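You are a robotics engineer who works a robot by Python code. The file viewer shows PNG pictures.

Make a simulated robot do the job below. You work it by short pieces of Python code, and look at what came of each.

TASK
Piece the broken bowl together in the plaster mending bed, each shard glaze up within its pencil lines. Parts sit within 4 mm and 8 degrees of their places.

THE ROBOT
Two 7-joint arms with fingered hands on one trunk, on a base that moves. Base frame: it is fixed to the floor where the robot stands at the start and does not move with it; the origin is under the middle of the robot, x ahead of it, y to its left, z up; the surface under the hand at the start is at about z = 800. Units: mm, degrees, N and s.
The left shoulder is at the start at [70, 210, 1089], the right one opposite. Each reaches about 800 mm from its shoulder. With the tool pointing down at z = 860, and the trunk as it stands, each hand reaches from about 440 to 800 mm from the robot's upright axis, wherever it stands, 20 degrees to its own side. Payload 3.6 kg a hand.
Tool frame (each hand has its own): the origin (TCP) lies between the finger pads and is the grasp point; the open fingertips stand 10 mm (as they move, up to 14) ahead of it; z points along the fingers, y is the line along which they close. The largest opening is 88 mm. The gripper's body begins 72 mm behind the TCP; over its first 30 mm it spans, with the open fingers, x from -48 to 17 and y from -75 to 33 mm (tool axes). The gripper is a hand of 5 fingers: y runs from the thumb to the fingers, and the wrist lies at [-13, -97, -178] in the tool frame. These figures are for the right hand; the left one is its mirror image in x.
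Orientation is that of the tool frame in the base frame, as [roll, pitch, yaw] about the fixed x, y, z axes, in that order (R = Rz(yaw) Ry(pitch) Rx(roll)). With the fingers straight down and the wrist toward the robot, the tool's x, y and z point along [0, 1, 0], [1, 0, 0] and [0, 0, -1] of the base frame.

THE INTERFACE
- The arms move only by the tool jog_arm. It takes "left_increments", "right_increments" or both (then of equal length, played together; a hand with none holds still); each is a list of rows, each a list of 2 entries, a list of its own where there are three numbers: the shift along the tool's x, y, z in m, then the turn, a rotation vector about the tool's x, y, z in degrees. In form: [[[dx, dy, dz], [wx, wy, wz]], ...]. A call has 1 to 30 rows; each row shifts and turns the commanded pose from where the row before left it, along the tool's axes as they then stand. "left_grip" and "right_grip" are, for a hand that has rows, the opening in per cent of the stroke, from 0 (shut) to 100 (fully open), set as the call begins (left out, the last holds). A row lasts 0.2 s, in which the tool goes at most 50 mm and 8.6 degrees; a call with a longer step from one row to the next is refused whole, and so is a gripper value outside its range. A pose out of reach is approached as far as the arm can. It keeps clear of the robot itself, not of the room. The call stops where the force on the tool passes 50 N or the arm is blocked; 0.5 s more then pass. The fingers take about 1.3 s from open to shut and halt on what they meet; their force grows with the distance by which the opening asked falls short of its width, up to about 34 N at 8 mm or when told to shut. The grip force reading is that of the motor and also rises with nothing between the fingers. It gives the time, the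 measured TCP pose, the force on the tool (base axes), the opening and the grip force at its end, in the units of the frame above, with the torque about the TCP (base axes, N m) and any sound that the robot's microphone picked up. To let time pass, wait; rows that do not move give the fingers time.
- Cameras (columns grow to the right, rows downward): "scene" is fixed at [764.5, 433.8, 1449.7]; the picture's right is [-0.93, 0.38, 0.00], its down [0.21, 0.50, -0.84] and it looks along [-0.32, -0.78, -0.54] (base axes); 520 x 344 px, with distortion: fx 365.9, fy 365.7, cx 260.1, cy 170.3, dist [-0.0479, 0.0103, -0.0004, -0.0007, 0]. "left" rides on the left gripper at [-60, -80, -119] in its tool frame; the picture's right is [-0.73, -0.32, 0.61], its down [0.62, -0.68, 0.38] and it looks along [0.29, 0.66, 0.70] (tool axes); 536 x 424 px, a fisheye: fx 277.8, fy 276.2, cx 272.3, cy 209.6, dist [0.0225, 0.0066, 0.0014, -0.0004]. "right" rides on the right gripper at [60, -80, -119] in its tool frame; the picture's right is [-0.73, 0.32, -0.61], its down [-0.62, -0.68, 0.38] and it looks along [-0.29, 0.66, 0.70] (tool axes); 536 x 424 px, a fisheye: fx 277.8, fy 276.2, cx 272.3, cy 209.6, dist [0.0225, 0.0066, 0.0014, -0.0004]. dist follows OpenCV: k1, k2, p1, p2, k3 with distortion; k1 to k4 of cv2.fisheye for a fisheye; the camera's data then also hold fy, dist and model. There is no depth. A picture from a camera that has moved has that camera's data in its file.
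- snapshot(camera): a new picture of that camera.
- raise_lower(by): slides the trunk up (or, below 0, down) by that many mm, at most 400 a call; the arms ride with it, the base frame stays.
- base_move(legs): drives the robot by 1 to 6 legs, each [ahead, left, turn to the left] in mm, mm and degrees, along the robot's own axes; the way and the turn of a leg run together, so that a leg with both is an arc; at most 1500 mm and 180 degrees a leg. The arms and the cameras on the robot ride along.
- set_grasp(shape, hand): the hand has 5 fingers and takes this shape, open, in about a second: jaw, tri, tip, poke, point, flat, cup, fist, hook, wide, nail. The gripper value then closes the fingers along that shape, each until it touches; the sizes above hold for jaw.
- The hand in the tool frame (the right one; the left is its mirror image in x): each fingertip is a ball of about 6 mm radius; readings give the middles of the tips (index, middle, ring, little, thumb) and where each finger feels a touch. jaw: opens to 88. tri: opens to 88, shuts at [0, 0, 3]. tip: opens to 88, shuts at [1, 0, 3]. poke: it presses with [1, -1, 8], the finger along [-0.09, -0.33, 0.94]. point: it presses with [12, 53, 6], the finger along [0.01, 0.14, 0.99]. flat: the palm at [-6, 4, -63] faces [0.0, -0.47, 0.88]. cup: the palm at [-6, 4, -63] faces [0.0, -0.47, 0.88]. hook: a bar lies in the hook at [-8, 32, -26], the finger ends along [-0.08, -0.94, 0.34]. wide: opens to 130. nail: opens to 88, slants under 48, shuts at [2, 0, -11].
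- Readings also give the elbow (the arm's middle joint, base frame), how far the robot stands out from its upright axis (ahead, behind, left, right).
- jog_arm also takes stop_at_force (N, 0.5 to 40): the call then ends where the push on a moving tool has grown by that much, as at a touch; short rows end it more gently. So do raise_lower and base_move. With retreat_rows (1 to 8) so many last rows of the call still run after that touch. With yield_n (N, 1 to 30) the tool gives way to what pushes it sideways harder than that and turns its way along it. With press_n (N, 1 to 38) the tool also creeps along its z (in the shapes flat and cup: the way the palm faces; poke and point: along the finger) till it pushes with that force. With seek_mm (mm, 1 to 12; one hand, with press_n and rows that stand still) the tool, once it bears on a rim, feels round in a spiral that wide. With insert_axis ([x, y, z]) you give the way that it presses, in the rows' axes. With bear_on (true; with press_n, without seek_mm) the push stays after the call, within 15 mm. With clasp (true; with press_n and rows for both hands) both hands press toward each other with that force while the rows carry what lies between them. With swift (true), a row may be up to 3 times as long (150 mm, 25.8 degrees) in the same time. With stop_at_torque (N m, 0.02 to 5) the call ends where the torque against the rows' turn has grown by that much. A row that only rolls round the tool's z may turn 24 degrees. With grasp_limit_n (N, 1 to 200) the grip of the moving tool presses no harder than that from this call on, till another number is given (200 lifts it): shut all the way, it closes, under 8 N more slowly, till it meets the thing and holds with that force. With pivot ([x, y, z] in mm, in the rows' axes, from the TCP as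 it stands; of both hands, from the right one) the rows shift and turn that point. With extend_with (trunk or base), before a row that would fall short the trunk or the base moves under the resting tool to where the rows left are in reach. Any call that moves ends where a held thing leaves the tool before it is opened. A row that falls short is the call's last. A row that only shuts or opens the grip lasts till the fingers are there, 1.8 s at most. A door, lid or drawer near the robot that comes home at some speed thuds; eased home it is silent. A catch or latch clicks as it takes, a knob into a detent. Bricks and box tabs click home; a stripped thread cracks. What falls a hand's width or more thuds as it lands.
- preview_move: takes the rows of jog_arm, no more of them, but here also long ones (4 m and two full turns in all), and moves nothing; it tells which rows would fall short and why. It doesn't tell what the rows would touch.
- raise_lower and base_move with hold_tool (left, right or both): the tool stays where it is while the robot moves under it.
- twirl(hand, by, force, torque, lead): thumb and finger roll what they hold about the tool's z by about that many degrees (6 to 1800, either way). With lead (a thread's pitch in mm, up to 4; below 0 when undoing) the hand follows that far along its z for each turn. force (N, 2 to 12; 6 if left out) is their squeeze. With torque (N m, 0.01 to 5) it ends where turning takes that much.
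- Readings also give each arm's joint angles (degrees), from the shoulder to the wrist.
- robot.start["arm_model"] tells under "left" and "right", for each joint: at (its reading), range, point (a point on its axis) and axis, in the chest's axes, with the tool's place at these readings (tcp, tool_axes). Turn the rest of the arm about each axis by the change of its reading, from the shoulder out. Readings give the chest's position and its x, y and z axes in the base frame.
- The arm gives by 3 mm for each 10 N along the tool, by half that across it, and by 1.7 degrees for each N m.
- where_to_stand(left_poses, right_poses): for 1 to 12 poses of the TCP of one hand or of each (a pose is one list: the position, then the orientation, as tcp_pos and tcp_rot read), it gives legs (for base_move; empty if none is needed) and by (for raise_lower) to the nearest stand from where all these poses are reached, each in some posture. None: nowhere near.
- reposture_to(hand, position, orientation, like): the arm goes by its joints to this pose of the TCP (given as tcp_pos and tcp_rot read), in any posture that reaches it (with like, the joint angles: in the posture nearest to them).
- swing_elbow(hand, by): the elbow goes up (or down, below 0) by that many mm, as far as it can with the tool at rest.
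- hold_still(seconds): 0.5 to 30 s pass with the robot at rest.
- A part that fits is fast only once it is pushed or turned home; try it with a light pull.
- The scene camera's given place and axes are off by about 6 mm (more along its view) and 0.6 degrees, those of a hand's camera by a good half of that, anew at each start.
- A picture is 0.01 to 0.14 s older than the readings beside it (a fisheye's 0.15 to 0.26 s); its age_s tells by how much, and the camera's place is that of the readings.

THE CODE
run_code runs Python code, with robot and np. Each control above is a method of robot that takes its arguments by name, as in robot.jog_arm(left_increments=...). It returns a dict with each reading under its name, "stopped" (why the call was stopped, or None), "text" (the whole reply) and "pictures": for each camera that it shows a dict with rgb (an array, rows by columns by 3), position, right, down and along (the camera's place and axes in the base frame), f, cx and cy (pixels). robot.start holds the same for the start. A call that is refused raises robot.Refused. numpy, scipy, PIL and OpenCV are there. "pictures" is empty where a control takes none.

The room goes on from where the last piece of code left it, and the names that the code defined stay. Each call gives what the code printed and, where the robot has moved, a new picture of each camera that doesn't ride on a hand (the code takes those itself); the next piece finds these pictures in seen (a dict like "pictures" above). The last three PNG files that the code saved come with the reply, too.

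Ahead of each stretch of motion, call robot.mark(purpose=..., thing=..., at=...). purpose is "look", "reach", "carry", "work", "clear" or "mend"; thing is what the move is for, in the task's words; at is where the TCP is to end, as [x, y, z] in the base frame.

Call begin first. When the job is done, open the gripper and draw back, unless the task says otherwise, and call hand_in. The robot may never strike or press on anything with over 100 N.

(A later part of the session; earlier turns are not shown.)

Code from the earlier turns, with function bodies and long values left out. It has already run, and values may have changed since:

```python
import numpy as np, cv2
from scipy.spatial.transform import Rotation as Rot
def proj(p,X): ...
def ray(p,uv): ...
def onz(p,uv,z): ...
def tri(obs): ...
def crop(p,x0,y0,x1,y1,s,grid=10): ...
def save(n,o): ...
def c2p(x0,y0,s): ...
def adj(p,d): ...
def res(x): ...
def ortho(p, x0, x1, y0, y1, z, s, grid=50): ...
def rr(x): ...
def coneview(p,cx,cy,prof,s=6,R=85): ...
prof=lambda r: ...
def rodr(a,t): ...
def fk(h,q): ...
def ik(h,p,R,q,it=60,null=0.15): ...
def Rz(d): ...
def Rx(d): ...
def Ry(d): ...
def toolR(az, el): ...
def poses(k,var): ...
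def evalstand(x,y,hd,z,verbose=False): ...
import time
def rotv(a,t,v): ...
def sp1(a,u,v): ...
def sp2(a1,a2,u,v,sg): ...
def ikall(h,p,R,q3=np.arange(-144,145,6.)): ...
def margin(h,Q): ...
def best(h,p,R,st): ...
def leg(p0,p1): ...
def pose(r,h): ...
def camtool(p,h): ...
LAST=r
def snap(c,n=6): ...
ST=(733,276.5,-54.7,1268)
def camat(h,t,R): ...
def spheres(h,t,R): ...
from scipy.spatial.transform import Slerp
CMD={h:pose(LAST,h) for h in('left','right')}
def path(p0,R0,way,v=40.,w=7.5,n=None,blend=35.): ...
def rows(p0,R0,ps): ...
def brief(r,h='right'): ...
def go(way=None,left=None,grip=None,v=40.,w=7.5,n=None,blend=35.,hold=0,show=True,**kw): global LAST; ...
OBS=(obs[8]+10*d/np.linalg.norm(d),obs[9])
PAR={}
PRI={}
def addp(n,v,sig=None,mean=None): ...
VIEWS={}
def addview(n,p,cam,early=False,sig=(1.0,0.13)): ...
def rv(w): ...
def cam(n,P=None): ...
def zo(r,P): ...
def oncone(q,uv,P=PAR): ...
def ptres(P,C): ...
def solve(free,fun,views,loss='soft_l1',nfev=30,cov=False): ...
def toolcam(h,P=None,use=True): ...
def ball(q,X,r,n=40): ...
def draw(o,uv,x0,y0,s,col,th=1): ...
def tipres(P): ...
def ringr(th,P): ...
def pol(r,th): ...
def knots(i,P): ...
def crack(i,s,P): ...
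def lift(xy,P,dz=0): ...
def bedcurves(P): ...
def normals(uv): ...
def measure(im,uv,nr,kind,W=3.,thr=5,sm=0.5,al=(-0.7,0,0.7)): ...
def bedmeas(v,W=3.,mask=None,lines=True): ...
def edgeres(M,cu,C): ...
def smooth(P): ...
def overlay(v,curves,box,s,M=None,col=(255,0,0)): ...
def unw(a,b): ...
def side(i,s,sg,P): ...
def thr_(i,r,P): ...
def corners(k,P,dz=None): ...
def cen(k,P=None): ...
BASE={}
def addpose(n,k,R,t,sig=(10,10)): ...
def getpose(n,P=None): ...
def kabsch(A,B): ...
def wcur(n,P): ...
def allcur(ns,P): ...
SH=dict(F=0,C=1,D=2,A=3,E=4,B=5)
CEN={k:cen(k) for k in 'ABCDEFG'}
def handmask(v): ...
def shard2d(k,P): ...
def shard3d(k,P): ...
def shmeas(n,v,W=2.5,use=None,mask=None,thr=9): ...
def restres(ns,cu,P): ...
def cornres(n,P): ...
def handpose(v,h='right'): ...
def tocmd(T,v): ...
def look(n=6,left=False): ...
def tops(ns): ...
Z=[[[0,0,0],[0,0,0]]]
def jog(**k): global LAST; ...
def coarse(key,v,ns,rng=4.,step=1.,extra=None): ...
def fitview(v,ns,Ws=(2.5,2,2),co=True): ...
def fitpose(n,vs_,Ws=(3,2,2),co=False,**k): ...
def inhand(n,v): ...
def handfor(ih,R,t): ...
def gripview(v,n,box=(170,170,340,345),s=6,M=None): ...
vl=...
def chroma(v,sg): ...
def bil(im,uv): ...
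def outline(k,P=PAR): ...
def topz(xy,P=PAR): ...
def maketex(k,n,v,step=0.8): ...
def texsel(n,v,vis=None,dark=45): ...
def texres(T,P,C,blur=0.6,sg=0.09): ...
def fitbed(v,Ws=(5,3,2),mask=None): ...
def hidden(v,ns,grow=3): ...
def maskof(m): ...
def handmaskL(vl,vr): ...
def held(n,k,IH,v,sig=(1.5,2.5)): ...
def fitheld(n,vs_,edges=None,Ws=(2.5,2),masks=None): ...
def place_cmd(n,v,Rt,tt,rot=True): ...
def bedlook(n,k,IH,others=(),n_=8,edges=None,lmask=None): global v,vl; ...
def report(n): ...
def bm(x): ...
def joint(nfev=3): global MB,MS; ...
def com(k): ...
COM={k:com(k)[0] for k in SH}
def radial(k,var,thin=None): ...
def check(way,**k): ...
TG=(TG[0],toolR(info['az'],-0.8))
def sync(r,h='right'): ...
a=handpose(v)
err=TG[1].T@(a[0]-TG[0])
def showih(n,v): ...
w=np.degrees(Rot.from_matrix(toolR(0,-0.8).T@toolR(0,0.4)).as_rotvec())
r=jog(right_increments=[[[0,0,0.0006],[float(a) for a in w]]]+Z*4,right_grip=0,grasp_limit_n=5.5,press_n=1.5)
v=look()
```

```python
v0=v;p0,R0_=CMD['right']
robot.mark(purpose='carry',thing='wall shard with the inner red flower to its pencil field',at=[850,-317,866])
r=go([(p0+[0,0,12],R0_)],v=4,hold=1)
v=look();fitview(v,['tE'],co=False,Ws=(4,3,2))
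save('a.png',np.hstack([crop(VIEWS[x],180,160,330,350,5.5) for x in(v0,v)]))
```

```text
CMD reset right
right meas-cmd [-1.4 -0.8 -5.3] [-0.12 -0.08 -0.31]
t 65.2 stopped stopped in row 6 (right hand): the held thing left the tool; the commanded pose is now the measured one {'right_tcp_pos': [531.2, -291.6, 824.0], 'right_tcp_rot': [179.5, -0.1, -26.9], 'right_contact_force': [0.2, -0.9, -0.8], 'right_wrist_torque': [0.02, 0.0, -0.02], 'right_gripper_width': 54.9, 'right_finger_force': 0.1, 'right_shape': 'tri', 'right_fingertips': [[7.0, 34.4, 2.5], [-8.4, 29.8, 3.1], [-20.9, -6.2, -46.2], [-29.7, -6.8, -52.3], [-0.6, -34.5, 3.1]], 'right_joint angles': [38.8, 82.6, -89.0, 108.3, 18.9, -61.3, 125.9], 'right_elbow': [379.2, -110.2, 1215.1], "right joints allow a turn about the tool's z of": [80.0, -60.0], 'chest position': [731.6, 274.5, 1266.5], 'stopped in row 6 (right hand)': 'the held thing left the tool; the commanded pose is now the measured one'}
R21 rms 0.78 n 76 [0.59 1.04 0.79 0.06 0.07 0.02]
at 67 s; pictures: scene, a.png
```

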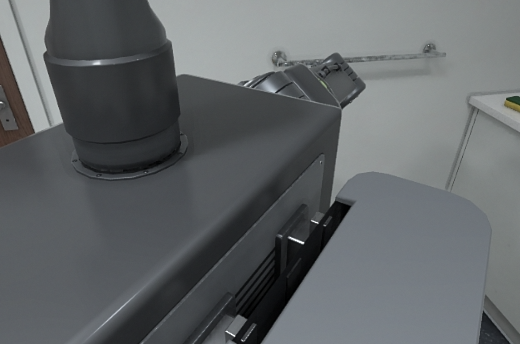

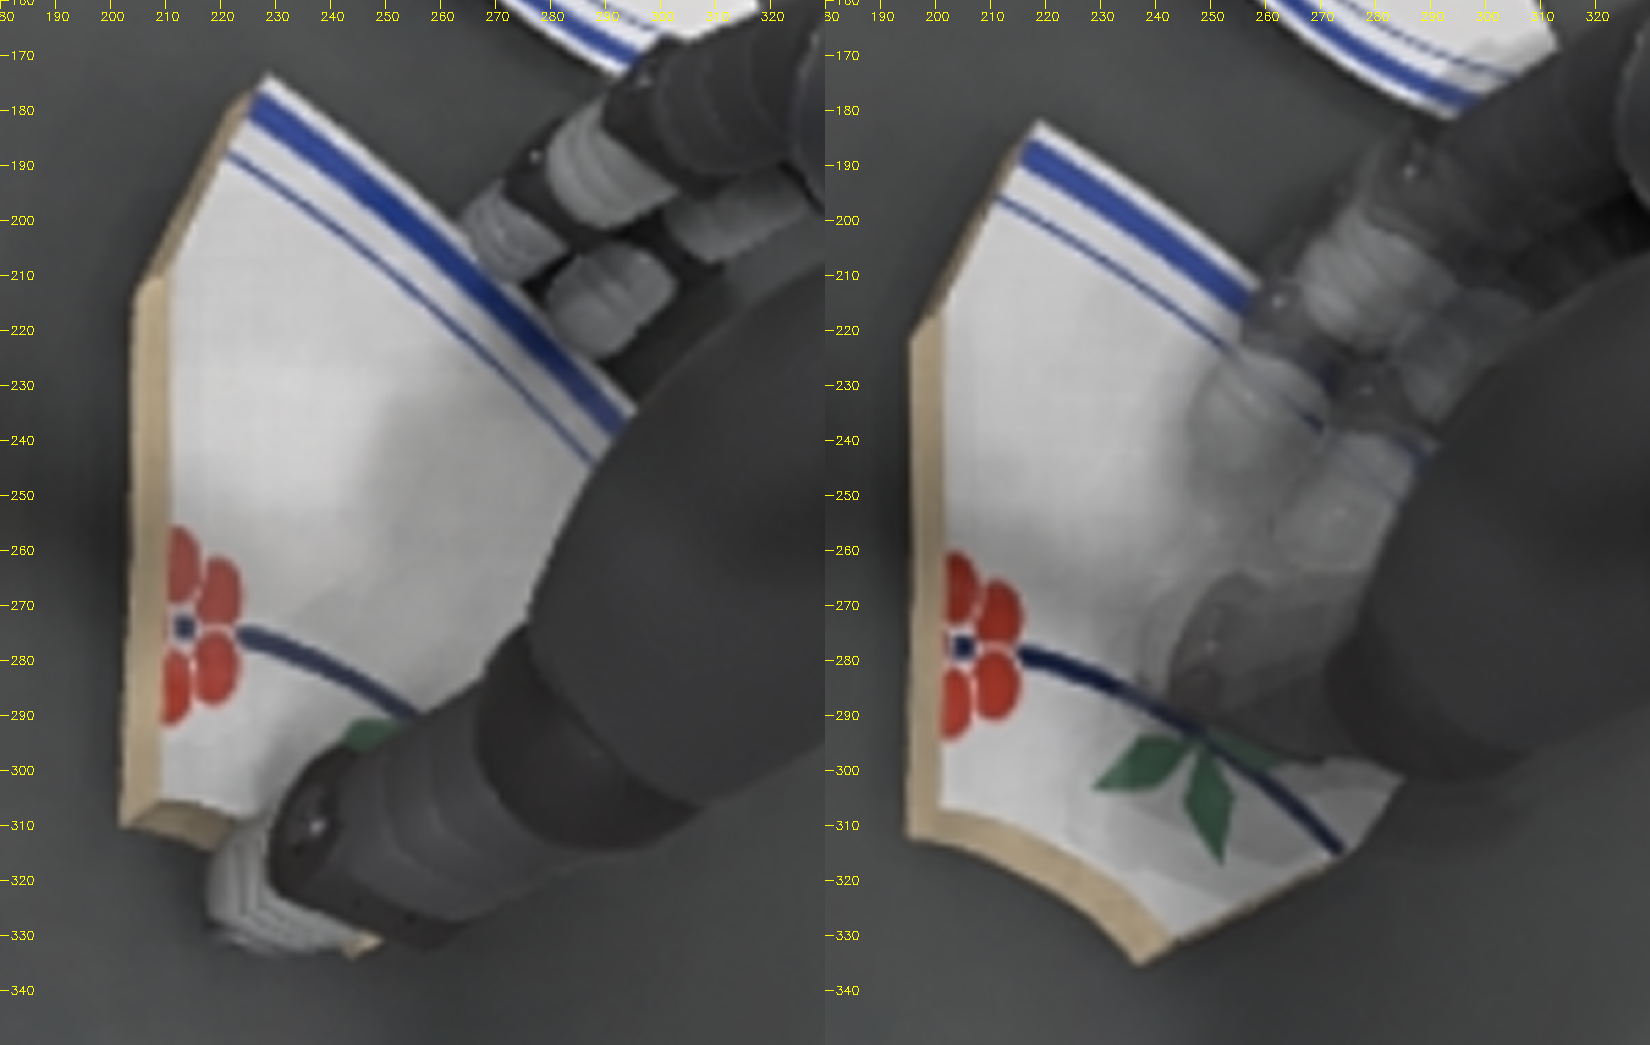

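```python
def cloud(k):
    i=SH[k];a=knots(i,PAR);b=knots(i+1,PAR);th0=PAR[f'c{i}'];th1=PAR[f'c{(i+1)%6}']
    t1=np.linspace(th0[3],unw(th0[3],th1[3]),80);t2=np.linspace(unw(th0[0],th1[0]),th0[0],40)
    ol=np.vstack([a,pol(PAR['bowl'][0],t1),b[::-1],pol(ringr(t2,PAR),t2)]);s=np.r_[0,np.cumsum(np.linalg.norm(np.diff(ol,axis=0),axis=1))];ss=np.arange(0,s[-1],0.2)
    xy=np.c_[np.interp(ss,s,ol[:,0]),np.interp(ss,s,ol[:,1])];hs=np.linspace(0,1,24)
    return np.vstack([lift(xy,PAR,h*PAR['bowl'][1]) for h in hs]),np.repeat(hs,len(xy))
CL={k:cloud(k) for k in SH}
RB=4.6
def contact(Q,H,x,z,sg):
    d2=(Q[:,0]-x)**2+(Q[:,2]-z)**2;m=np.where(d2<RB*RB)[0]
    if len(m)==0:return None
    y=sg*Q[m,1]+np.sqrt(RB*RB-d2[m]);j=y.argmax();c=np.array([x,sg*y[j],z]);p=Q[m[j]];return p,(p-c)/RB,c,H[m[j]]
def needmu(cs,g,F=5.,W=0.5):
    n=len(cs);A=np.zeros((7+(n==3),3*n));b=np.zeros(len(A))
    for i,(p,nn,c,h) in enumerate(cs):
        A[:3,3*i:3*i+3]=np.eye(3);r=p-g;A[3:6,3*i:3*i+3]=np.array([[0,-r[2],r[1]],[r[2],0,-r[0]],[-r[1],r[0],0]])
    b[2]=W;A[6,1]=1;b[6]=F
    if n==3:A[7,4]=1;A[7,7]=-1
    f0=np.linalg.lstsq(A,b,rcond=None)[0];N=np.linalg.svd(A)[2][-1];f=(f0+np.linspace(-3,3,31)[:,None]*N).reshape(31,n,3);nn=np.array([c[1] for c in cs])
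    ang=np.degrees(np.arccos(np.clip((f*nn).sum(2)/np.linalg.norm(f,axis=2),-1,1)));j=ang.max(1).argmin();return ang[j]
def evalg(k,az,off,dz=0,full=False):
    # frame: y along az, z up, origin under the centre of mass on the tray
    R,t=getpose('t'+k);c=R@COM[k]+t;B=Rz(az-90);o=np.r_[c[:2],PAR['zt'][0]+0.6];key=(k,az)
    if evalg.key!=key:evalg.Q=(CL[k][0]@R.T+t-o)@B;evalg.key=key
    Q=evalg.Q;m=np.abs(Q[:,0]-off)<12.5;Q=Q[m];H=CL[k][1][m]
    cs=[contact(Q,H,off,6.8+dz,-1),contact(Q,H,off-7.3,6.3+dz,1),contact(Q,H,off+7.3,6.3+dz,1)]
    if any(a is None for a in cs):return None
    ang=needmu(cs,B.T@(c-o));wd=max(cs[1][2][1],cs[2][2][1])-cs[0][2][1]-12
    if full:return cs,ang,wd,B,o
    return ang.max(),wd,max(a[3] for a in cs),abs(cs[1][2][1]-cs[2][2][1])
evalg.key=None
robot.mark(purpose='mend',thing='wall shard that slipped from the pinch',at=[float(a) for a in CMD['right'][0]])
v=look();fitview(v,['tE'],co=False,Ws=(4,3,2));print(LAST['time'])
PAR['hC']=PAR['tC'].copy();fitheld('hC',[v],Ws=(3,2.5,2));print('C moved',PAR['hC']-PAR['tC'])
GR={};t=time.time()
for k in 'CFDAEB':
    out=[];a0=radial(k,'in')[1]['az']
    for da in range(0,360,5):
        row={}
        for off in np.arange(-16,16.1,1):
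            e=evalg(k,a0+da,off)
            if e:row[off]=e
        for off,e in row.items():
            if off-1 in row and off+1 in row and e[1]<80:out.append((round(max(row[off+d][0] for d in(-1,0,1)),1),da,float(off),round(e[0],1),round(e[1],1),round(e[2],2),round(e[3],1)))
    out.sort();GR[k]=out;print(k,'az',a0);seen_=[]
    for o in out:
        if all(abs((o[1]-s+180)%360-180)>14 for s in seen_):seen_.append(o[1]);print('   ',[float(a) for a in o])
        if len(seen_)>4:break
print(time.time()-t)
```

```text
R22 rms 0.78 n 76 [0.6  1.   0.74 0.06 0.08 0.03]
65.2
hC rms 0.19 edges 89 texels [436] [-0.7   1.46  0.43  0.28 -0.08  0.12] sd [0.02 0.03 0.05 0.08 0.07 0.05]
C moved [ 0.18  1.04 -0.35 -0.32 -0.04  0.2 ]
C az -118.5
    [14.3, 85.0, 0.0, 13.5, 76.3, 0.3, 3.2]
    [17.9, 265.0, 8.0, 16.2, 72.9, 0.22, 2.1]
    [27.7, 135.0, 1.0, 27.4, 79.0, 1.0, 2.6]
    [28.1, 250.0, 10.0, 27.8, 74.9, 0.17, 0.4]
    [29.1, 35.0, 3.0, 28.6, 79.6, 1.0, 6.5]
F az -59.5
    [19.6, 245.0, 0.0, 18.3, 73.0, 0.74, 2.4]
    [21.5, 60.0, 2.0, 21.3, 71.3, 1.0, 7.1]
    [22.6, 300.0, 11.0, 21.5, 72.0, 1.0, 29.9]
    [25.0, 115.0, -2.0, 25.0, 71.8, 0.96, 1.1]
    [26.7, 205.0, 12.0, 25.8, 78.8, 1.0, 6.5]
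D az -169.6
    [11.7, 85.0, 5.0, 10.7, 62.1, 0.74, 1.6]
    [17.2, 270.0, -9.0, 17.2, 63.3, 0.74, 2.3]
    [21.7, 290.0, -13.0, 20.8, 65.9, 1.0, 4.7]
    [22.0, 65.0, 14.0, 17.2, 64.9, 1.0, 8.8]
    [22.4, 100.0, 14.0, 22.4, 66.3, 0.83, 2.2]
A az 78.4
    [18.7, 265.0, 3.0, 18.1, 62.0, 0.48, 3.2]
    [19.3, 85.0, -11.0, 18.7, 58.5, 0.48, 3.4]
    [20.0, 105.0, 13.0, 19.2, 77.7, 0.61, 3.8]
    [21.9, 295.0, -11.0, 21.9, 73.8, 1.0, 8.9]
    [25.2, 310.0, 3.0, 23.8, 79.4, 1.0, 3.4]
E az 74.7
    [24.0, 305.0, 13.0, 23.8, 76.1, 0.91, 11.7]
    [25.0, 55.0, -7.0, 25.0, 75.8, 0.91, 4.1]
    [26.4, 215.0, 15.0, 25.5, 78.7, 1.0, 0.3]
    [27.7, 150.0, -14.0, 25.9, 79.4, 1.0, 2.8]
    [28.8, 135.0, 1.0, 28.8, 71.0, 1.0, 4.4]
B az 127.3
    [23.1, 270.0, 5.0, 21.6, 74.7, 0.17, 5.0]
    [23.4, 95.0, -2.0, 22.7, 78.6, 0.26, 4.9]
    [27.2, 220.0, -1.0, 26.1, 79.9, 1.0, 2.4]
    [28.2, 35.0, 4.0, 27.9, 78.4, 1.0, 6.2]
    [30.8, 330.0, -3.0, 30.5, 79.9, 1.0, 5.8]
29.311241626739502
at 67 s; pictures: none, as the robot has not moved
```

```python
Rt_,tt_=getpose('hC');d=PAR['hC']-PAR['tC'];PAR['tC'][:2]+=d[:2]*0.7;PAR['tC'][5]+=d[5]
def lateral(k,da,off):
    a0=radial(k,'in')[1]['az'];evalg.key=None;cs,ang,wd,B,o=evalg(k,a0+da,off,full=True)
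    ym=(cs[0][2][1]+max(cs[1][2][1],cs[2][2][1]))/2;p=o+B@[off,ym,0];p[2]=PAR['zt'][0]+0.6+9.4
    R,t=getpose('t'+k);cb=[R.T@(o+B@c[0]-t) for c in cs]
    return (p,toolR(a0+da,0.3)),dict(ang=ang.round(0),wd=round(wd,1),h=[round(c[3],2) for c in cs],r=[round(np.hypot(*c[:2]),1) for c in cb],th=[round(np.degrees(np.arctan2(c[1],c[0]))) for c in cb])
for k in 'CFDAEB':
    for lo,hi in((50,135),(225,310)):
        cand=[o for o in GR[k] if lo<=o[1]<=hi];seen_=[]
        for o in cand:
            if any(abs(o[1]-s)<14 for s in seen_):continue
            seen_.append(o[1]);T,info=lateral(k,o[1],o[2]);R,t=getpose('t'+k);ih=(T[1].T@R,T[1].T@(t-T[0]));Tp=handfor(ih,np.eye(3),PAR['bed']+[0,0,10])
            b1,b2=best('right',*T,ST),best('right',*Tp,ST);s=spheres('right',*Tp);sl=spheres('left',*OBS);cl=(np.linalg.norm(s[:,None,:3]-sl[None,:,:3],axis=2)-s[:,None,3]-sl[None,:,3]).min()
            print(k,o[1],float(o[2]),'need',float(o[0]),'margins',round(b1[0]),round(b2[0]),'clear',round(cl),'ang',info['ang'],'wd',info['wd'],'h',np.array(info['h']),'r',np.array(info['r']))
            if len(seen_)>2:break
```

```text
C 85 0.0 need 14.3 margins 57 42 clear 105 ang [14. 13. 12.] wd 76.3 h [0.3 0.  0. ] r [66.2 68.9 80.6]
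C 135 1.0 need 27.7 margins 27 41 clear 96 ang [27. 27. 27.] wd 79.0 h [1.   0.43 0.04] r [89.7 37.6 51.4]
C 100 -13.0 need 30.9 margins 58 45 clear 94 ang [26. 30. 29.] wd 67.5 h [0.3  0.22 0.  ] r [63.7 46.8 61.3]
C 265 8.0 need 17.9 margins 21 -2 clear 13 ang [14. 16. 16.] wd 72.9 h [0.   0.22 0.17] r [68.4 65.8 53.9]
C 250 10.0 need 28.1 margins 16 1 clear 25 ang [28. 27. 21.] wd 74.9 h [0.04 0.17 0.  ] r [76.6 56.  45.9]
C 225 -4.0 need 30.5 margins 6 7 clear 68 ang [28. 26. 29.] wd 79.6 h [1.   0.17 0.13] r [89.7 53.2 41.9]
F 60 2.0 need 21.5 margins -99 60 clear 42 ang [21. 12. 20.] wd 71.3 h [0.83 0.35 1.  ] r [55.7 89.7 89.7]
F 115 -2.0 need 25.0 margins -99 33 clear 72 ang [13. 14. 25.] wd 71.8 h [0.26 0.96 0.57] r [89.7 47.6 61.9]
F 95 -12.0 need 28.2 margins -99 43 clear 63 ang [23. 28. 28.] wd 45.0 h [0.78 0.96 0.57] r [58.9 47.  62.5]
F 245 0.0 need 19.6 margins 33 11 clear 43 ang [13. 17. 18.] wd 73.0 h [0.48 0.7  0.74] r [89.7 62.9 50.2]
F 300 11.0 need 22.6 margins 42 27 clear 63 ang [21. 21. 14.] wd 72.0 h [1.   0.43 0.65] r [43.8 89.7 64.1]
F 230 2.0 need 30.6 margins 20 14 clear 34 ang [30. 29. 27.] wd 73.1 h [1.   0.7  0.78] r [89.7 54.4 41. ]
D 85 5.0 need 11.7 margins 40 6 clear 86 ang [ 9. 11. 10.] wd 62.1 h [0.74 0.52 0.65] r [70.8 70.  81.3]
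D 65 14.0 need 22.0 margins 27 -1 clear 69 ang [17. 16. 17.] wd 64.9 h [0.65 0.74 1.  ] r [69.1 88.6 89.7]
D 100 14.0 need 22.4 margins 50 9 clear 116 ang [22. 21.  9.] wd 66.3 h [0.83 0.52 0.65] r [86.8 69.4 81. ]
D 270 -9.0 need 17.2 margins 9 -21 clear 92 ang [ 2. 17. 16.] wd 63.3 h [0.74 0.7  0.65] r [75.8 83.1 71. ]
D 290 -13.0 need 21.7 margins 19 -99 clear 63 ang [21. 19. 19.] wd 65.9 h [0.65 1.   0.74] r [69.2 89.7 86.3]
D 305 -3.0 need 26.8 margins 26 -25 clear 33 ang [25.  5.  9.] wd 62.9 h [0.65 1.   0.74] r [56.3 89.7 88. ]
A 85 -11.0 need 19.3 margins 8 -5 clear 23 ang [16. 19. 18.] wd 58.5 h [0.48 0.35 0.39] r [56.6 54.1 66.4]
A 105 13.0 need 20.0 margins 3 3 clear 40 ang [10. 19. 18.] wd 77.7 h [0.61 0.39 0.  ] r [89.7 63.9 79.6]
A 135 -2.0 need 28.0 margins 3 11 clear 66 ang [26. 26. 26.] wd 79.1 h [1.   0.43 0.13] r [89.7 36.  48.7]
A 265 3.0 need 18.7 margins 35 -5 clear 121 ang [17. 18. 17.] wd 62.0 h [0.48 0.3  0.35] r [66.7 70.2 57.6]
A 295 -11.0 need 21.9 margins 40 -31 clear 130 ang [22. 21. 15.] wd 73.8 h [0.48 1.   0.48] r [63.1 89.7 89.7]
A 310 3.0 need 25.2 margins 45 -99 clear 103 ang [24. 17. 23.] wd 79.4 h [0.3  1.   0.43] r [44.7 89.7 89.7]
E 55 -7.0 need 25.0 margins -99 -99 clear 81 ang [25. 16. 24.] wd 75.8 h [0.87 0.   0.91] r [44.6 89.7 89.7]
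E 135 1.0 need 28.8 margins 25 9 clear 39 ang [29. 28. 29.] wd 71.0 h [1.   0.78 0.39] r [89.7 39.7 54.7]
E 115 -1.0 need 29.4 margins 27 1 clear 29 ang [16. 28. 27.] wd 77.6 h [0.35 0.52 0.22] r [89.7 50.2 63.3]
E 305 13.0 need 24.0 margins -99 9 clear 71 ang [22. 23. 24.] wd 76.1 h [0.91 0.61 0.  ] r [39.1 89.7 79.3]
E 225 -2.0 need 30.0 margins 47 41 clear 111 ang [30. 30. 22.] wd 69.8 h [1.   0.26 0.78] r [89.7 56.3 40.8]
E 290 2.0 need 30.5 margins -99 25 clear 72 ang [29. 18. 28.] wd 76.1 h [0.43 0.39 0.  ] r [58.2 89.7 78.9]
B 95 -2.0 need 23.4 margins 18 1 clear 89 ang [19. 23. 23.] wd 78.6 h [0.26 0.04 0.  ] r [72.5 59.8 74.5]
B 135 6.0 need 34.3 margins 23 12 clear 55 ang [34. 30. 32.] wd 79.4 h [1.   0.   0.09] r [89.7 43.8 54.9]
B 50 8.0 need 35.3 margins 14 6 clear 60 ang [24. 34. 34.] wd 80.0 h [0.35 0.91 1.  ] r [52.4 89.7 89.7]
B 270 5.0 need 23.1 margins 37 41 clear 94 ang [18. 21. 22.] wd 74.7 h [0.13 0.13 0.17] r [66.1 73.1 60.7]
B 225 -3.0 need 28.2 margins 41 25 clear 73 ang [26. 26. 27.] wd 79.6 h [1.   0.26 0.48] r [89.7 51.5 39.4]
B 285 6.0 need 34.5 margins 36 45 clear 81 ang [12. 32. 32.] wd 79.8 h [0.17 0.13 0.13] r [56.4 83.4 69.9]
at 67 s; pictures: none, as the robot has not moved
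```

```python
K='C';TG,info=lateral(K,85,0.5);print(TG[0],info)
p0,R0_=CMD['right'];c=tocmd(TG,v) if False else TG
way=[(p0+[0,0,12],R0_),(TG[0]+[0,0,24],TG[1])]
if check(way,blend=15):
    robot.mark(purpose='mend',thing='wall shard with the inner red flower, gripped anew across its sides',at=[float(a) for a in TG[0]])
    r=go(way,grip=100,hold=1,blend=15)
    v=look(8);M=fitview(v,['tC','tA']);a=handpose(v);print('hand-target',a[0]-TG[0],np.degrees(Rot.from_matrix(a[1]@TG[1].T).as_rotvec()))
    save('a.png',overlay(v,tops(['tC','tE','tA','tD']),(0,100,400,424),3.3,M))
```

```text
[ 533.66 -295.98  816.52] {'ang': array([13., 12., 15.]), 'wd': np.float64(76.5), 'h': [np.float64(0.3), np.float64(0.0), np.float64(0.0)], 'r': [np.float64(66.6), np.float64(69.2), np.float64(81.2)], 'th': [-131, -63, -67]}
every row is in reach
right meas-cmd [ 0.3  0.5 -0.3] [ 0.06  0.08 -0.2 ]
t 70.0 stopped None {'right_tcp_pos': [534.0, -295.5, 840.2], 'right_tcp_rot': [179.8, 0.0, 56.5], 'right_contact_force': [-0.3, 0.6, 0.1], 'right_wrist_torque': [0.02, -0.02, 0.0], 'right_gripper_width': 86.4, 'right_finger_force': 0.1, 'right_shape': 'tri', 'right_fingertips': [[8.2, 48.5, 1.7], [-8.1, 50.3, 3.8], [-20.9, -6.2, -46.2], [-29.7, -6.8, -52.3], [-0.5, -49.4, 0.6]], 'right_joint angles': [34.4, 91.1, -86.2, 92.8, -13.8, 11.2, 86.9], 'right_elbow': [357.6, -90.7, 1248.3], "right joints allow a turn about the tool's z of": [170.0, -280.0], 'chest position': [731.2, 274.5, 1266.5]}
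R23 rms 0.75 n 149 [-0.49  0.09 -0.79 -0.11 -0.07 -0.85]
hand-target [-1.03  0.01 23.96] [-0.05  0.08 -1.11]
at 70 s; pictures: scene, a.png
```

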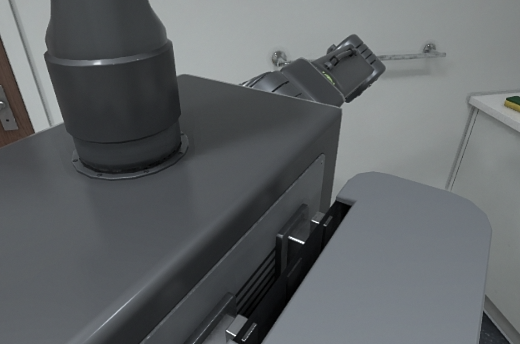

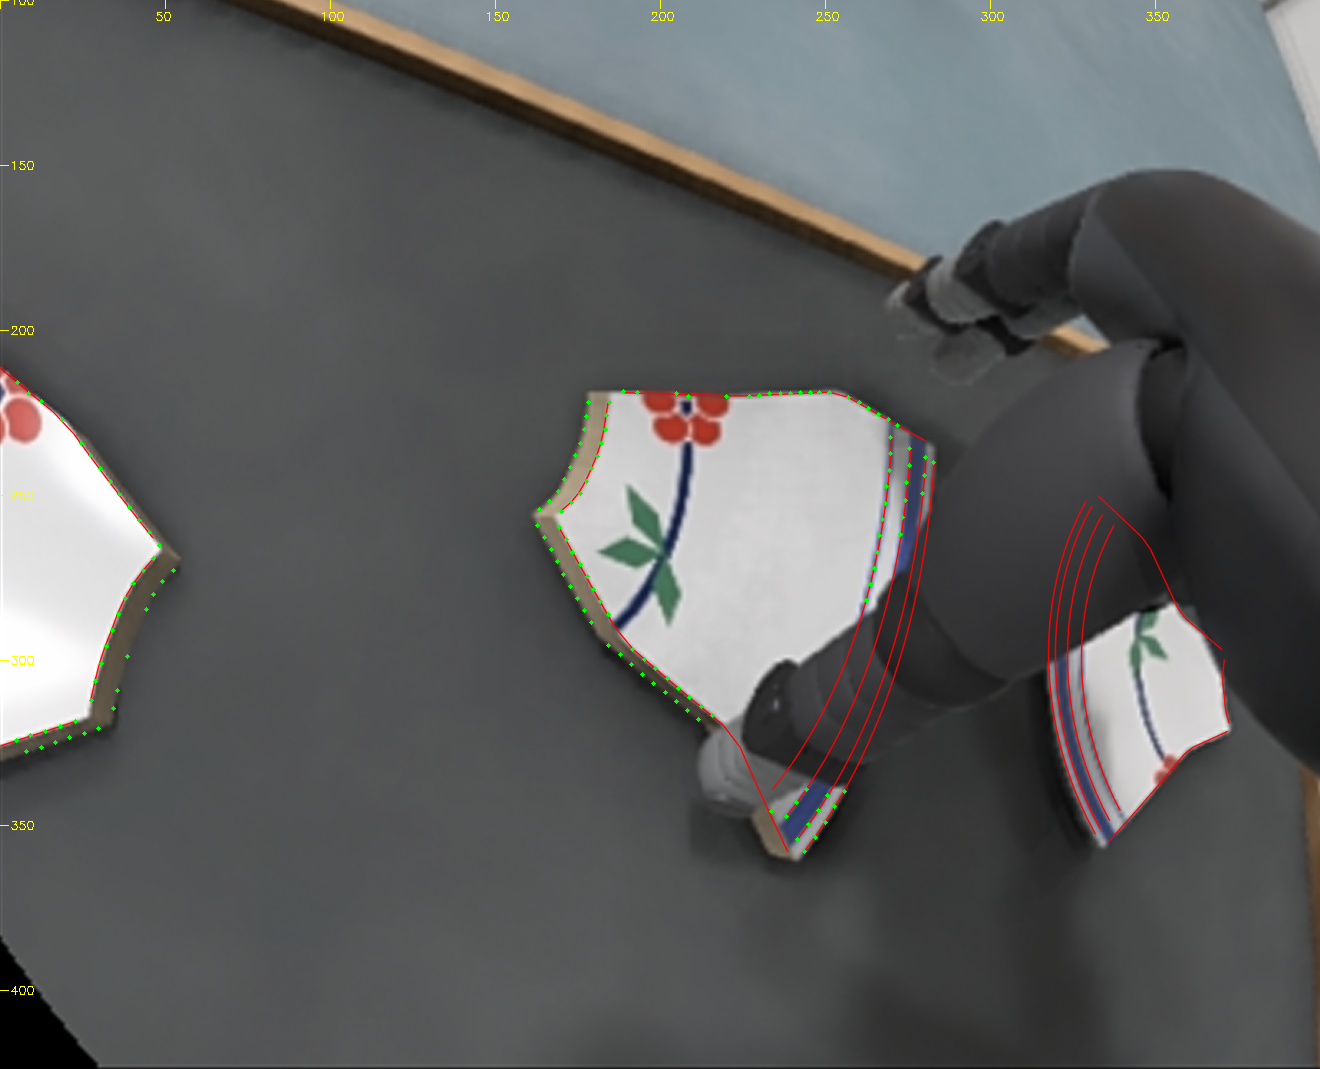

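```python
def refit(k,v,others,extra=()):
    n='t'+k;PRI[n]=(PAR[n].copy(),np.array([2,2,1,1.5,1.5,2.]));vs_=[v]+list(extra)
    for W in(2.5,2):
        M=sum([shmeas(x,v,W) for x in [n]+others],[])+sum([shmeas(n,x,2) for x in extra],[])
        def f(P,C):
            cu=allcur([n]+others,P);return np.r_[edgeres(M,cu,C),restres([n],cu,P)]
        e=solve([n,'v_'+v],f,vs_,nfev=6)[0]
    print('refit',n,round(e,2),PAR[n]-PRI[n][0],PAR['v_'+v]);return M
def lateral(k,da,off,zz=10.4):
    a0=radial(k,'in')[1]['az'];evalg.key=None;cs,ang,wd,B,o=evalg(k,a0+da,off,full=True)
    ym=(cs[0][2][1]+max(cs[1][2][1],cs[2][2][1]))/2;p=o+B@[off,ym,0];p[2]=PAR['zt'][0]+zz
    R,t=getpose('t'+k);cb=[R.T@(o+B@c[0]-t) for c in cs]
    return (p,toolR(a0+da,0.3)),dict(ang=ang.round(0),wd=round(wd,1),h=np.round([c[3] for c in cs],2),r=np.round([np.hypot(*c[:2]) for c in cb],1),y=np.round([c[2][1]-ym for c in cs],1))
refit('C',v,['tA','tE']);print(maketex('C','tC',v));TG,info=lateral('C',85,0.5);print(info)
def descend(TG,ns):
    global v
    c=tocmd(TG,v);go([c],v=10,hold=1)
    v=look();M=fitview(v,ns,co=False,Ws=(4,3,2,2));a=handpose(v);err=TG[1].T@(a[0]-TG[0]);print('hand-target (tool axes)',err,np.degrees(Rot.from_matrix(a[1]@TG[1].T).as_rotvec()),'z over tray',a[0][2]-PAR['zt']);return err
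err=descend(TG,['tC','tA','tE'])
save('a.png',gripview(v,'tC',(160,160,360,380),5))
```

```text
refit tC 0.67 [ 0.25 -0.23  0.11  0.34 -0.31  0.34] [-0.35 -0.15 -0.4  -0.07 -0.03 -0.76]
919
{'ang': array([13., 12., 14.]), 'wd': np.float64(76.5), 'h': array([0.3, 0. , 0. ]), 'r': array([66.6, 69.2, 81.2]), 'y': array([-44.3,  41. ,  44.3])}
right meas-cmd [ 1.2  0.6 -0.2] [-0.03 -0.1   0.17]
t 71.2 stopped None {'right_tcp_pos': [535.9, -295.5, 816.5], 'right_tcp_rot': [179.5, -0.1, 58.2], 'right_contact_force': [0.6, -1.2, 0.8], 'right_wrist_torque': [-0.06, -0.02, -0.01], 'right_gripper_width': 86.4, 'right_finger_force': 0.1, 'right_shape': 'tri', 'right_fingertips': [[8.2, 48.5, 1.7], [-8.1, 50.3, 3.8], [-20.9, -6.2, -46.2], [-29.7, -6.8, -52.3], [-0.5, -49.4, 0.6]], 'right_touch': [None, [-10.7, 53.1, 10.5], None, None, None], 'right_joint angles': [31.6, 87.1, -85.7, 87.6, -2.2, 13.4, 73.7], 'right_elbow': [362.1, -95.1, 1231.2], "right joints allow a turn about the tool's z of": [0.0, -280.0], 'chest position': [731.3, 274.7, 1266.5]}
R24 rms 0.53 n 153 [ 0.36 -0.03  1.06  0.24 -0.09 -0.17]
hand-target (tool axes) [ 0.57 -0.22  0.5 ] [ 0.24 -0.36  1.04] z over tray [9.9]
at 71 s; pictures: scene, a.png
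```

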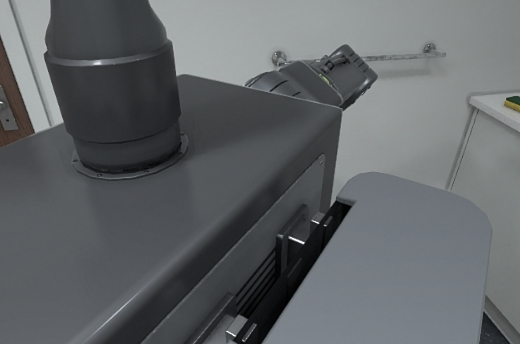

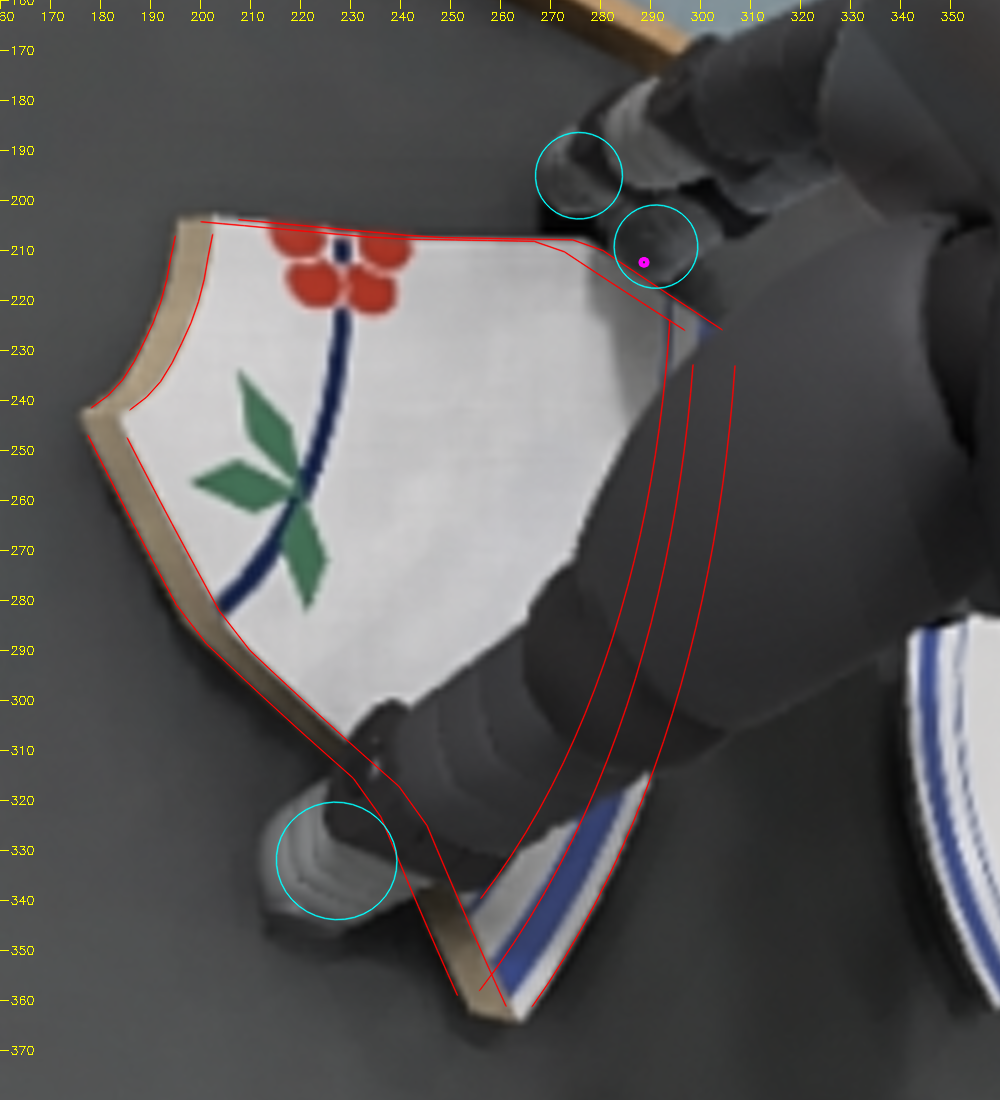

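```python
def close(k,others,lim=5):
    global v
    jog(right_increments=Z*2,right_grip=0,grasp_limit_n=lim)
    pv=v;v=look();samepose(v,pv);fitview(v,others,co=False,Ws=(2,2)) if others else None
    n='h'+k;BASE[n]=BASE['t'+k];addp(n,PAR['t'+k].copy(),np.array([4,4,1.5,4,4,5.]));coarse(n,v,[n],rng=3,step=1.);M=fitheld(n,[v],Ws=(3,2.5,2));print('moved',PAR[n]-PAR['t'+k])
    save('a.png',gripview(v,n,(160,160,360,380),5,M))
def samepose(x,pv):
    a=cam(pv);PAR['v_'+x][:]=0;b=cam(x);Ma=np.stack([a['right'],a['down'],a['along']],1);Mb=np.stack([b['right'],b['down'],b['along']],1)
    PAR['v_'+x]=np.r_[a['position']-b['position'],np.degrees(Rot.from_matrix(Ma@Mb.T).as_rotvec())];PRI['v_'+x]=(PAR['v_'+x].copy(),np.array([.4,.4,.4,.1,.1,.1]))
close('C',['tA','tE'])
```

```text
t 72.5 stopped None {'right_tcp_pos': [535.8, -295.7, 816.6], 'right_tcp_rot': [179.5, 0.0, 58.2], 'right_contact_force': [-0.1, -0.2, 0.2], 'right_mean force': [0.23, 0.15, 0.97], 'right_wrist_torque': [0.02, 0.03, -0.03], 'right_gripper_width': 73.1, 'right_finger_force': 5.0, 'right_shape': 'tri', 'right_fingertips': [[7.0, 40.7, 3.0], [-7.7, 44.0, 3.0], [-21.0, -5.4, -48.9], [-30.0, -7.4, -53.8], [-0.1, -42.5, 3.2]], 'right_touch': [[6.0, 37.4, 2.1], [-7.3, 40.2, 2.6], None, None, [0.4, -39.3, 2.4]], 'right_joint angles': [31.6, 87.1, -85.7, 87.6, -2.2, 13.4, 73.7], 'right_elbow': [362.1, -95.1, 1231.2], "right joints allow a turn about the tool's z of": [0.0, -280.0], 'chest position': [731.3, 274.8, 1266.5]}
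R25 rms 0.55 n 64 [-0.11 -0.11  1.16  0.22 -0.03 -0.08]
hC rms 0.11 edges 82 texels [919] [-0.74 -0.23  0.99  0.79 -0.58  1.05] sd [0.03 0.03 0.04 0.06 0.06 0.04]
moved [-0.23 -1.15  0.1  -0.16 -0.23  0.58]
at 73 s; pictures: scene, a.png
```

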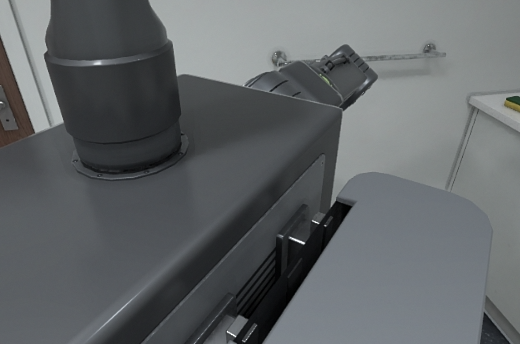

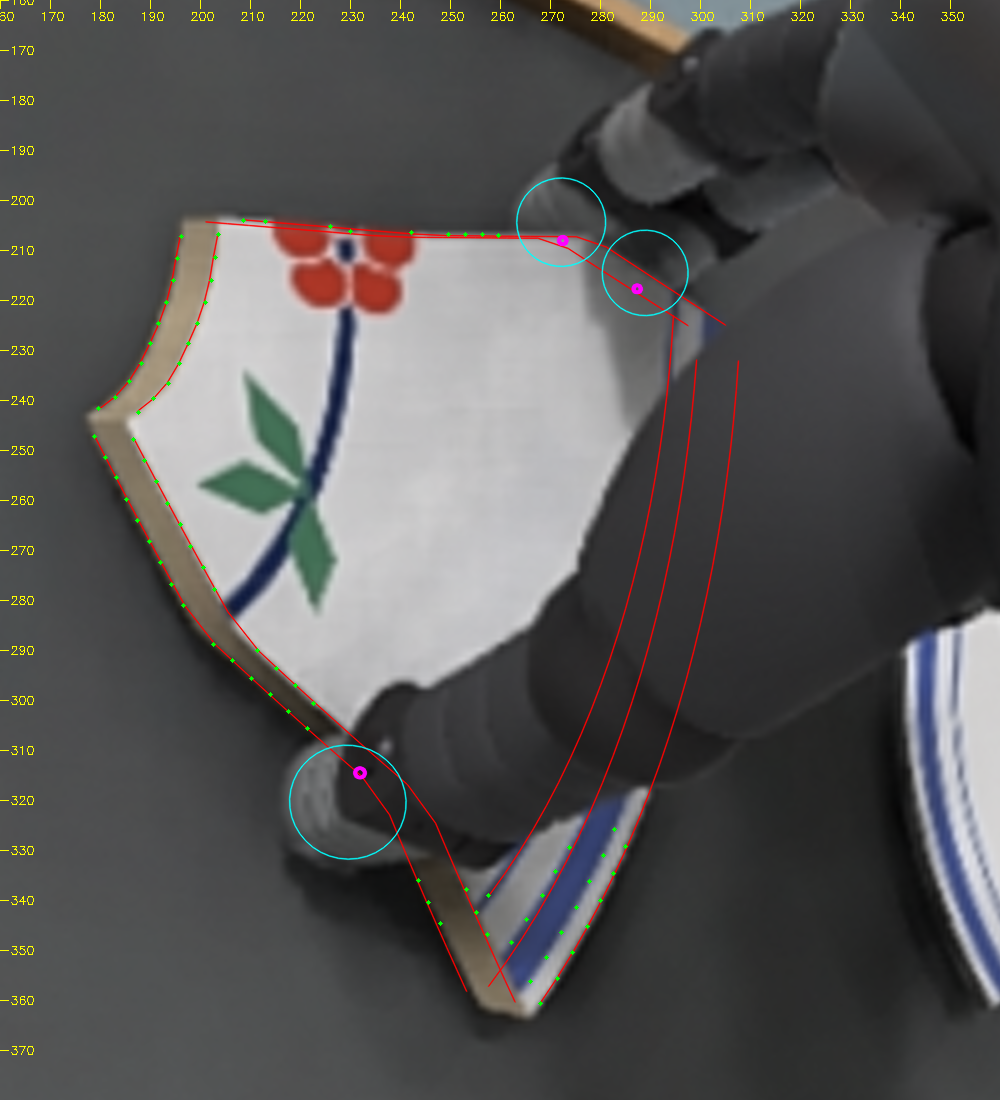

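```python
def lift_test(k,tgt,name,dz=14):
    global v,v0
    v0=v;p0,R0_=CMD['right']
    robot.mark(purpose='carry',thing=name,at=[float(a) for a in tgt])
    r=go([(p0+[0,0,dz],R0_)],v=5,hold=1)
    v=look();save('a.png',np.hstack([crop(VIEWS[x],160,160,340,380,4.6) for x in(v0,v)]));return r['stopped']
lift_test('C',PAR['bed']+CEN['C']+[0,0,12],'wall shard with the inner red flower to its pencil field')
```

```text
right meas-cmd [-0.6  1.   0.8] [-0.11 -0.05  0.17]
t 74.0 stopped None {'right_tcp_pos': [534.1, -295.1, 831.5], 'right_tcp_rot': [179.5, 0.0, 58.2], 'right_contact_force': [0.2, 0.0, -1.1], 'right_wrist_torque': [0.02, 0.02, 0.01], 'right_gripper_width': 72.1, 'right_finger_force': 5.4, 'right_shape': 'tri', 'right_fingertips': [[8.4, 40.4, 2.6], [-7.7, 44.0, 3.0], [-20.7, -4.3, -53.6], [-31.4, -5.4, -57.8], [-0.1, -42.5, 3.2]], 'right_touch': [[7.0, 36.2, 2.0], [-8.2, 39.9, 2.1], None, None, [-0.1, -38.3, 3.2]], 'right_joint angles': [33.3, 89.5, -86.0, 90.4, -8.3, 13.0, 80.1], 'right_elbow': [360.2, -92.6, 1241.1], "right joints allow a turn about the tool's z of": [10.0, -280.0], 'chest position': [731.3, 274.4, 1266.5]}
at 74 s; pictures: scene, a.png
```

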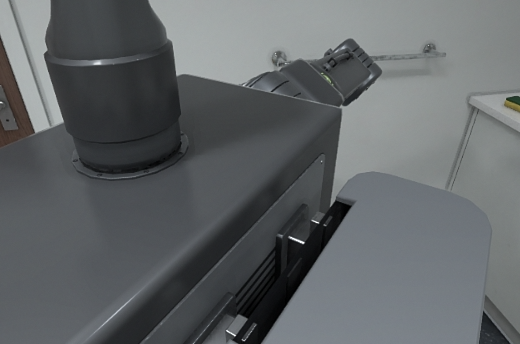

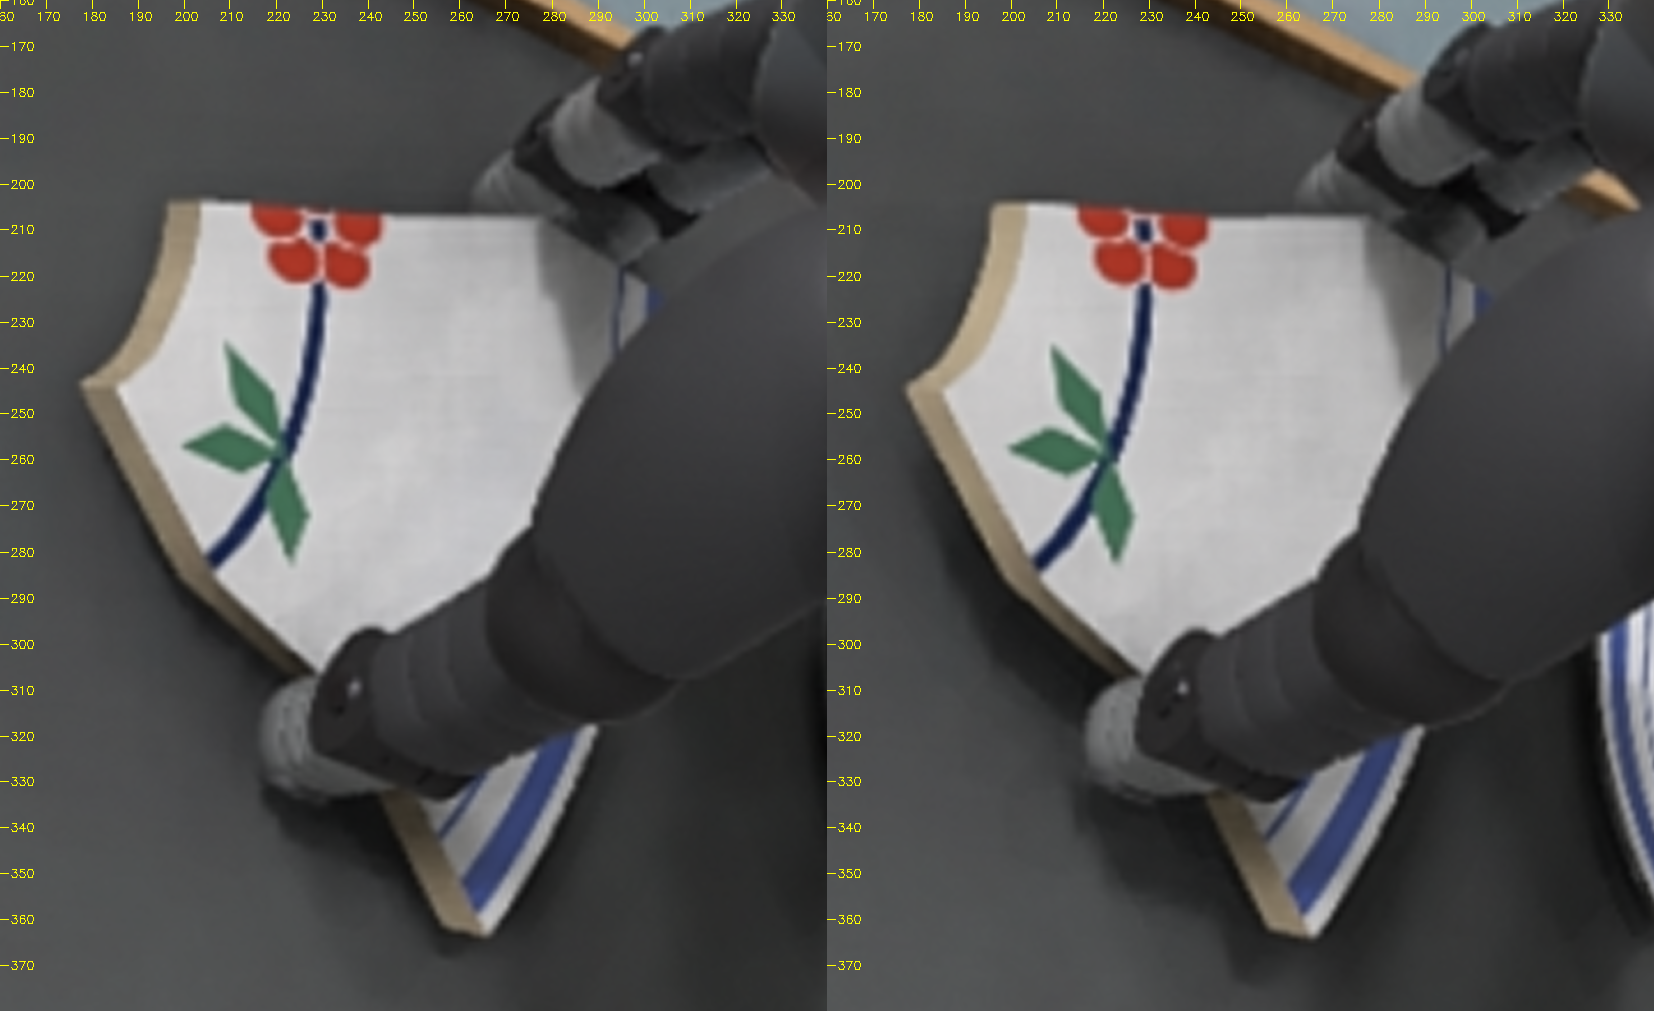

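```python
PLACED=['bG']
def tipcloud(ft,op=0.):
    u=np.array([[np.sin(a)*np.cos(b),np.sin(a)*np.sin(b),np.cos(a)] for a in np.radians([0,25,50,75,95]) for b in np.radians(np.arange(0,360,30))]);o=[]
    for f,sg in zip(np.array(ft)[[0,1,4]],(1,1,-1)):
        c=np.array([f[0],f[1]+sg*op,3.1]);o.append(np.vstack([c+u*[5.7,5,6],c+[[3.7,sg*3.8,6.7],[-3.7,sg*3.8,6.7]],c+[0,sg*5,-12]+u*7.5]))
    return o
def surface(X,placed):
    """height of the bed or of a placed shard under the points"""
    d=X[:,:2]-PAR['bed'][:2];r=np.hypot(*d.T);z=np.where(r<80,PAR['bed'][2]+zo(np.clip(r,18,75.5),PAR),808.)
    for n in placed:
        R,t=getpose(n);Y=(X-t)@R;ol=outline(BASE[n][0]).astype(np.float32);ins=np.array([cv2.pointPolygonTest(ol,(float(a),float(b)),False)>=0 for a,b in Y[:,:2]])
        z=np.where(ins,np.maximum(z,(topz(Y[:,:2])@R.T+t)[:,2]),z)
    return z
def tipgap(T,ft,op):
    return np.array([min((lambda X:(X[:,2]-surface(X,PLACED)).min())(c@T[1].T+T[0]) for c in cs) for cs in zip(tipcloud(ft,0),tipcloud(ft,op))])
def outdir(k): return np.r_[CEN[k][:2]/np.linalg.norm(CEN[k][:2]),0]
def carry(k,IH,h=26,outw=1.2,v_=28):
    T=handfor(IH,np.eye(3),PAR['bed']+outw*outdir(k)+[0,0,h]);print('tip gaps at seat',tipgap((T[0]-[0,0,h],T[1]),LAST['right_fingertips'],3.5))
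    p0,R0_=CMD['right'];mid=Slerp([0,1],Rot.from_matrix([R0_,T[1]]));d=np.linalg.norm(T[0][:2]-p0[:2]);f=min(0.85,1-60/d)
    way=[(np.r_[p0[:2]+0.06*(T[0]-p0)[:2],p0[2]+60],mid(0.1).as_matrix()),(np.r_[p0[:2]+0.5*(T[0]-p0)[:2],940],mid(0.55).as_matrix()),(np.r_[p0[:2]+f*(T[0]-p0)[:2],945],mid(0.92).as_matrix()),(T[0]+[0,0,30],T[1]),T]
    ps=path(p0,R0_,way,v=v_,blend=22);X=CL[k][0][::40]@IH[0].T+IH[1];g=[]
    for p,R in ps:
        W=X@R.T+p;g.append((W[:,2]-surface(W,PLACED)).min())
    print('rows',len(ps),'clearance on the way',np.round(g));return way
IH=inhand('hC',v0);way=carry('C',IH)
if check(way,v=28,blend=22):
    r=go(way,v=28,blend=22,hold=1)
    if not r['stopped']:
        MB_=bedlook('hC','C',IH,PLACED);M=fitheld('hC',[v,vl]);report('hC');ih=inhand('hC',v);print('slip',ih[0]@CEN['C']+ih[1]-IH[0]@CEN['C']-IH[1],np.degrees(Rot.from_matrix(ih[0]@IH[0].T).as_rotvec()))
        cu={**bedcurves(PAR),**tops(['hC']+PLACED)};cu.pop('bot')
        save('a.png',overlay(v,cu,(20,100,380,424),3.2,M+MB_));save('b.png',overlay(vl,cu,(310,90,500,300),5.5,M+MB_))
```

```text
tip gaps at seat [-13.3   -1.62 -10.92]
rows 16 clearance on the way [ 23.  46.  68.  78.  86.  93. 101. 107. 109. 109.  47.  46.  52.  48.  34.  25.]
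every row is in reach
right meas-cmd [-1.5  2.1 -0.3] [-0.03 -0.24  0.13]
t 79.9 stopped None {'right_tcp_pos': [852.0, -315.6, 894.1], 'right_tcp_rot': [177.1, 31.3, 75.8], 'right_contact_force': [0.0, 0.2, -1.1], 'right_wrist_torque': [0.01, 0.01, 0.02], 'right_gripper_width': 72.4, 'right_finger_force': 5.1, 'right_shape': 'tri', 'right_fingertips': [[7.0, 39.6, 3.9], [-8.5, 42.6, 3.0], [-20.7, -4.3, -53.6], [-31.4, -5.4, -57.8], [0.4, -42.8, 3.0]], 'right_touch': [[7.4, 34.9, 1.9], [-7.9, 38.7, 1.7], None, None, [-0.2, -39.1, 3.7]], 'right_joint angles': [11.0, 29.7, -18.7, 104.0, -161.5, 55.9, 154.3], 'right_elbow': [529.8, -46.3, 1007.3], "right joints allow a turn about the tool's z of": [0.0, -170.0], 'chest position': [733.2, 274.4, 1268.1]}
R27 bed rms 0.77 n 163 [-1.56  0.73  0.06  0.07 -0.01 -0.14]
L27 bed rms 0.49 n 169 [-0.25 -0.86 -0.45 -0.02 -0.07 -0.09]
hC rms 0.43 edges 98 texels [919, 890] [-0.29 -0.08 -0.38 -0.46 -0.11  0.03] sd [0.02 0.02 0.02 0.03 0.03 0.02]
hC |d| 25.6 up-slope,ccw,normal [13.92 -2.41 21.37] roll,pitch,spin [ 0.25 -0.6  -0.29]
slip [ 0.07 -0.28  0.39] [-0.2  -0.42  0.07]
at 80 s; pictures: scene, a.png, b.png
```

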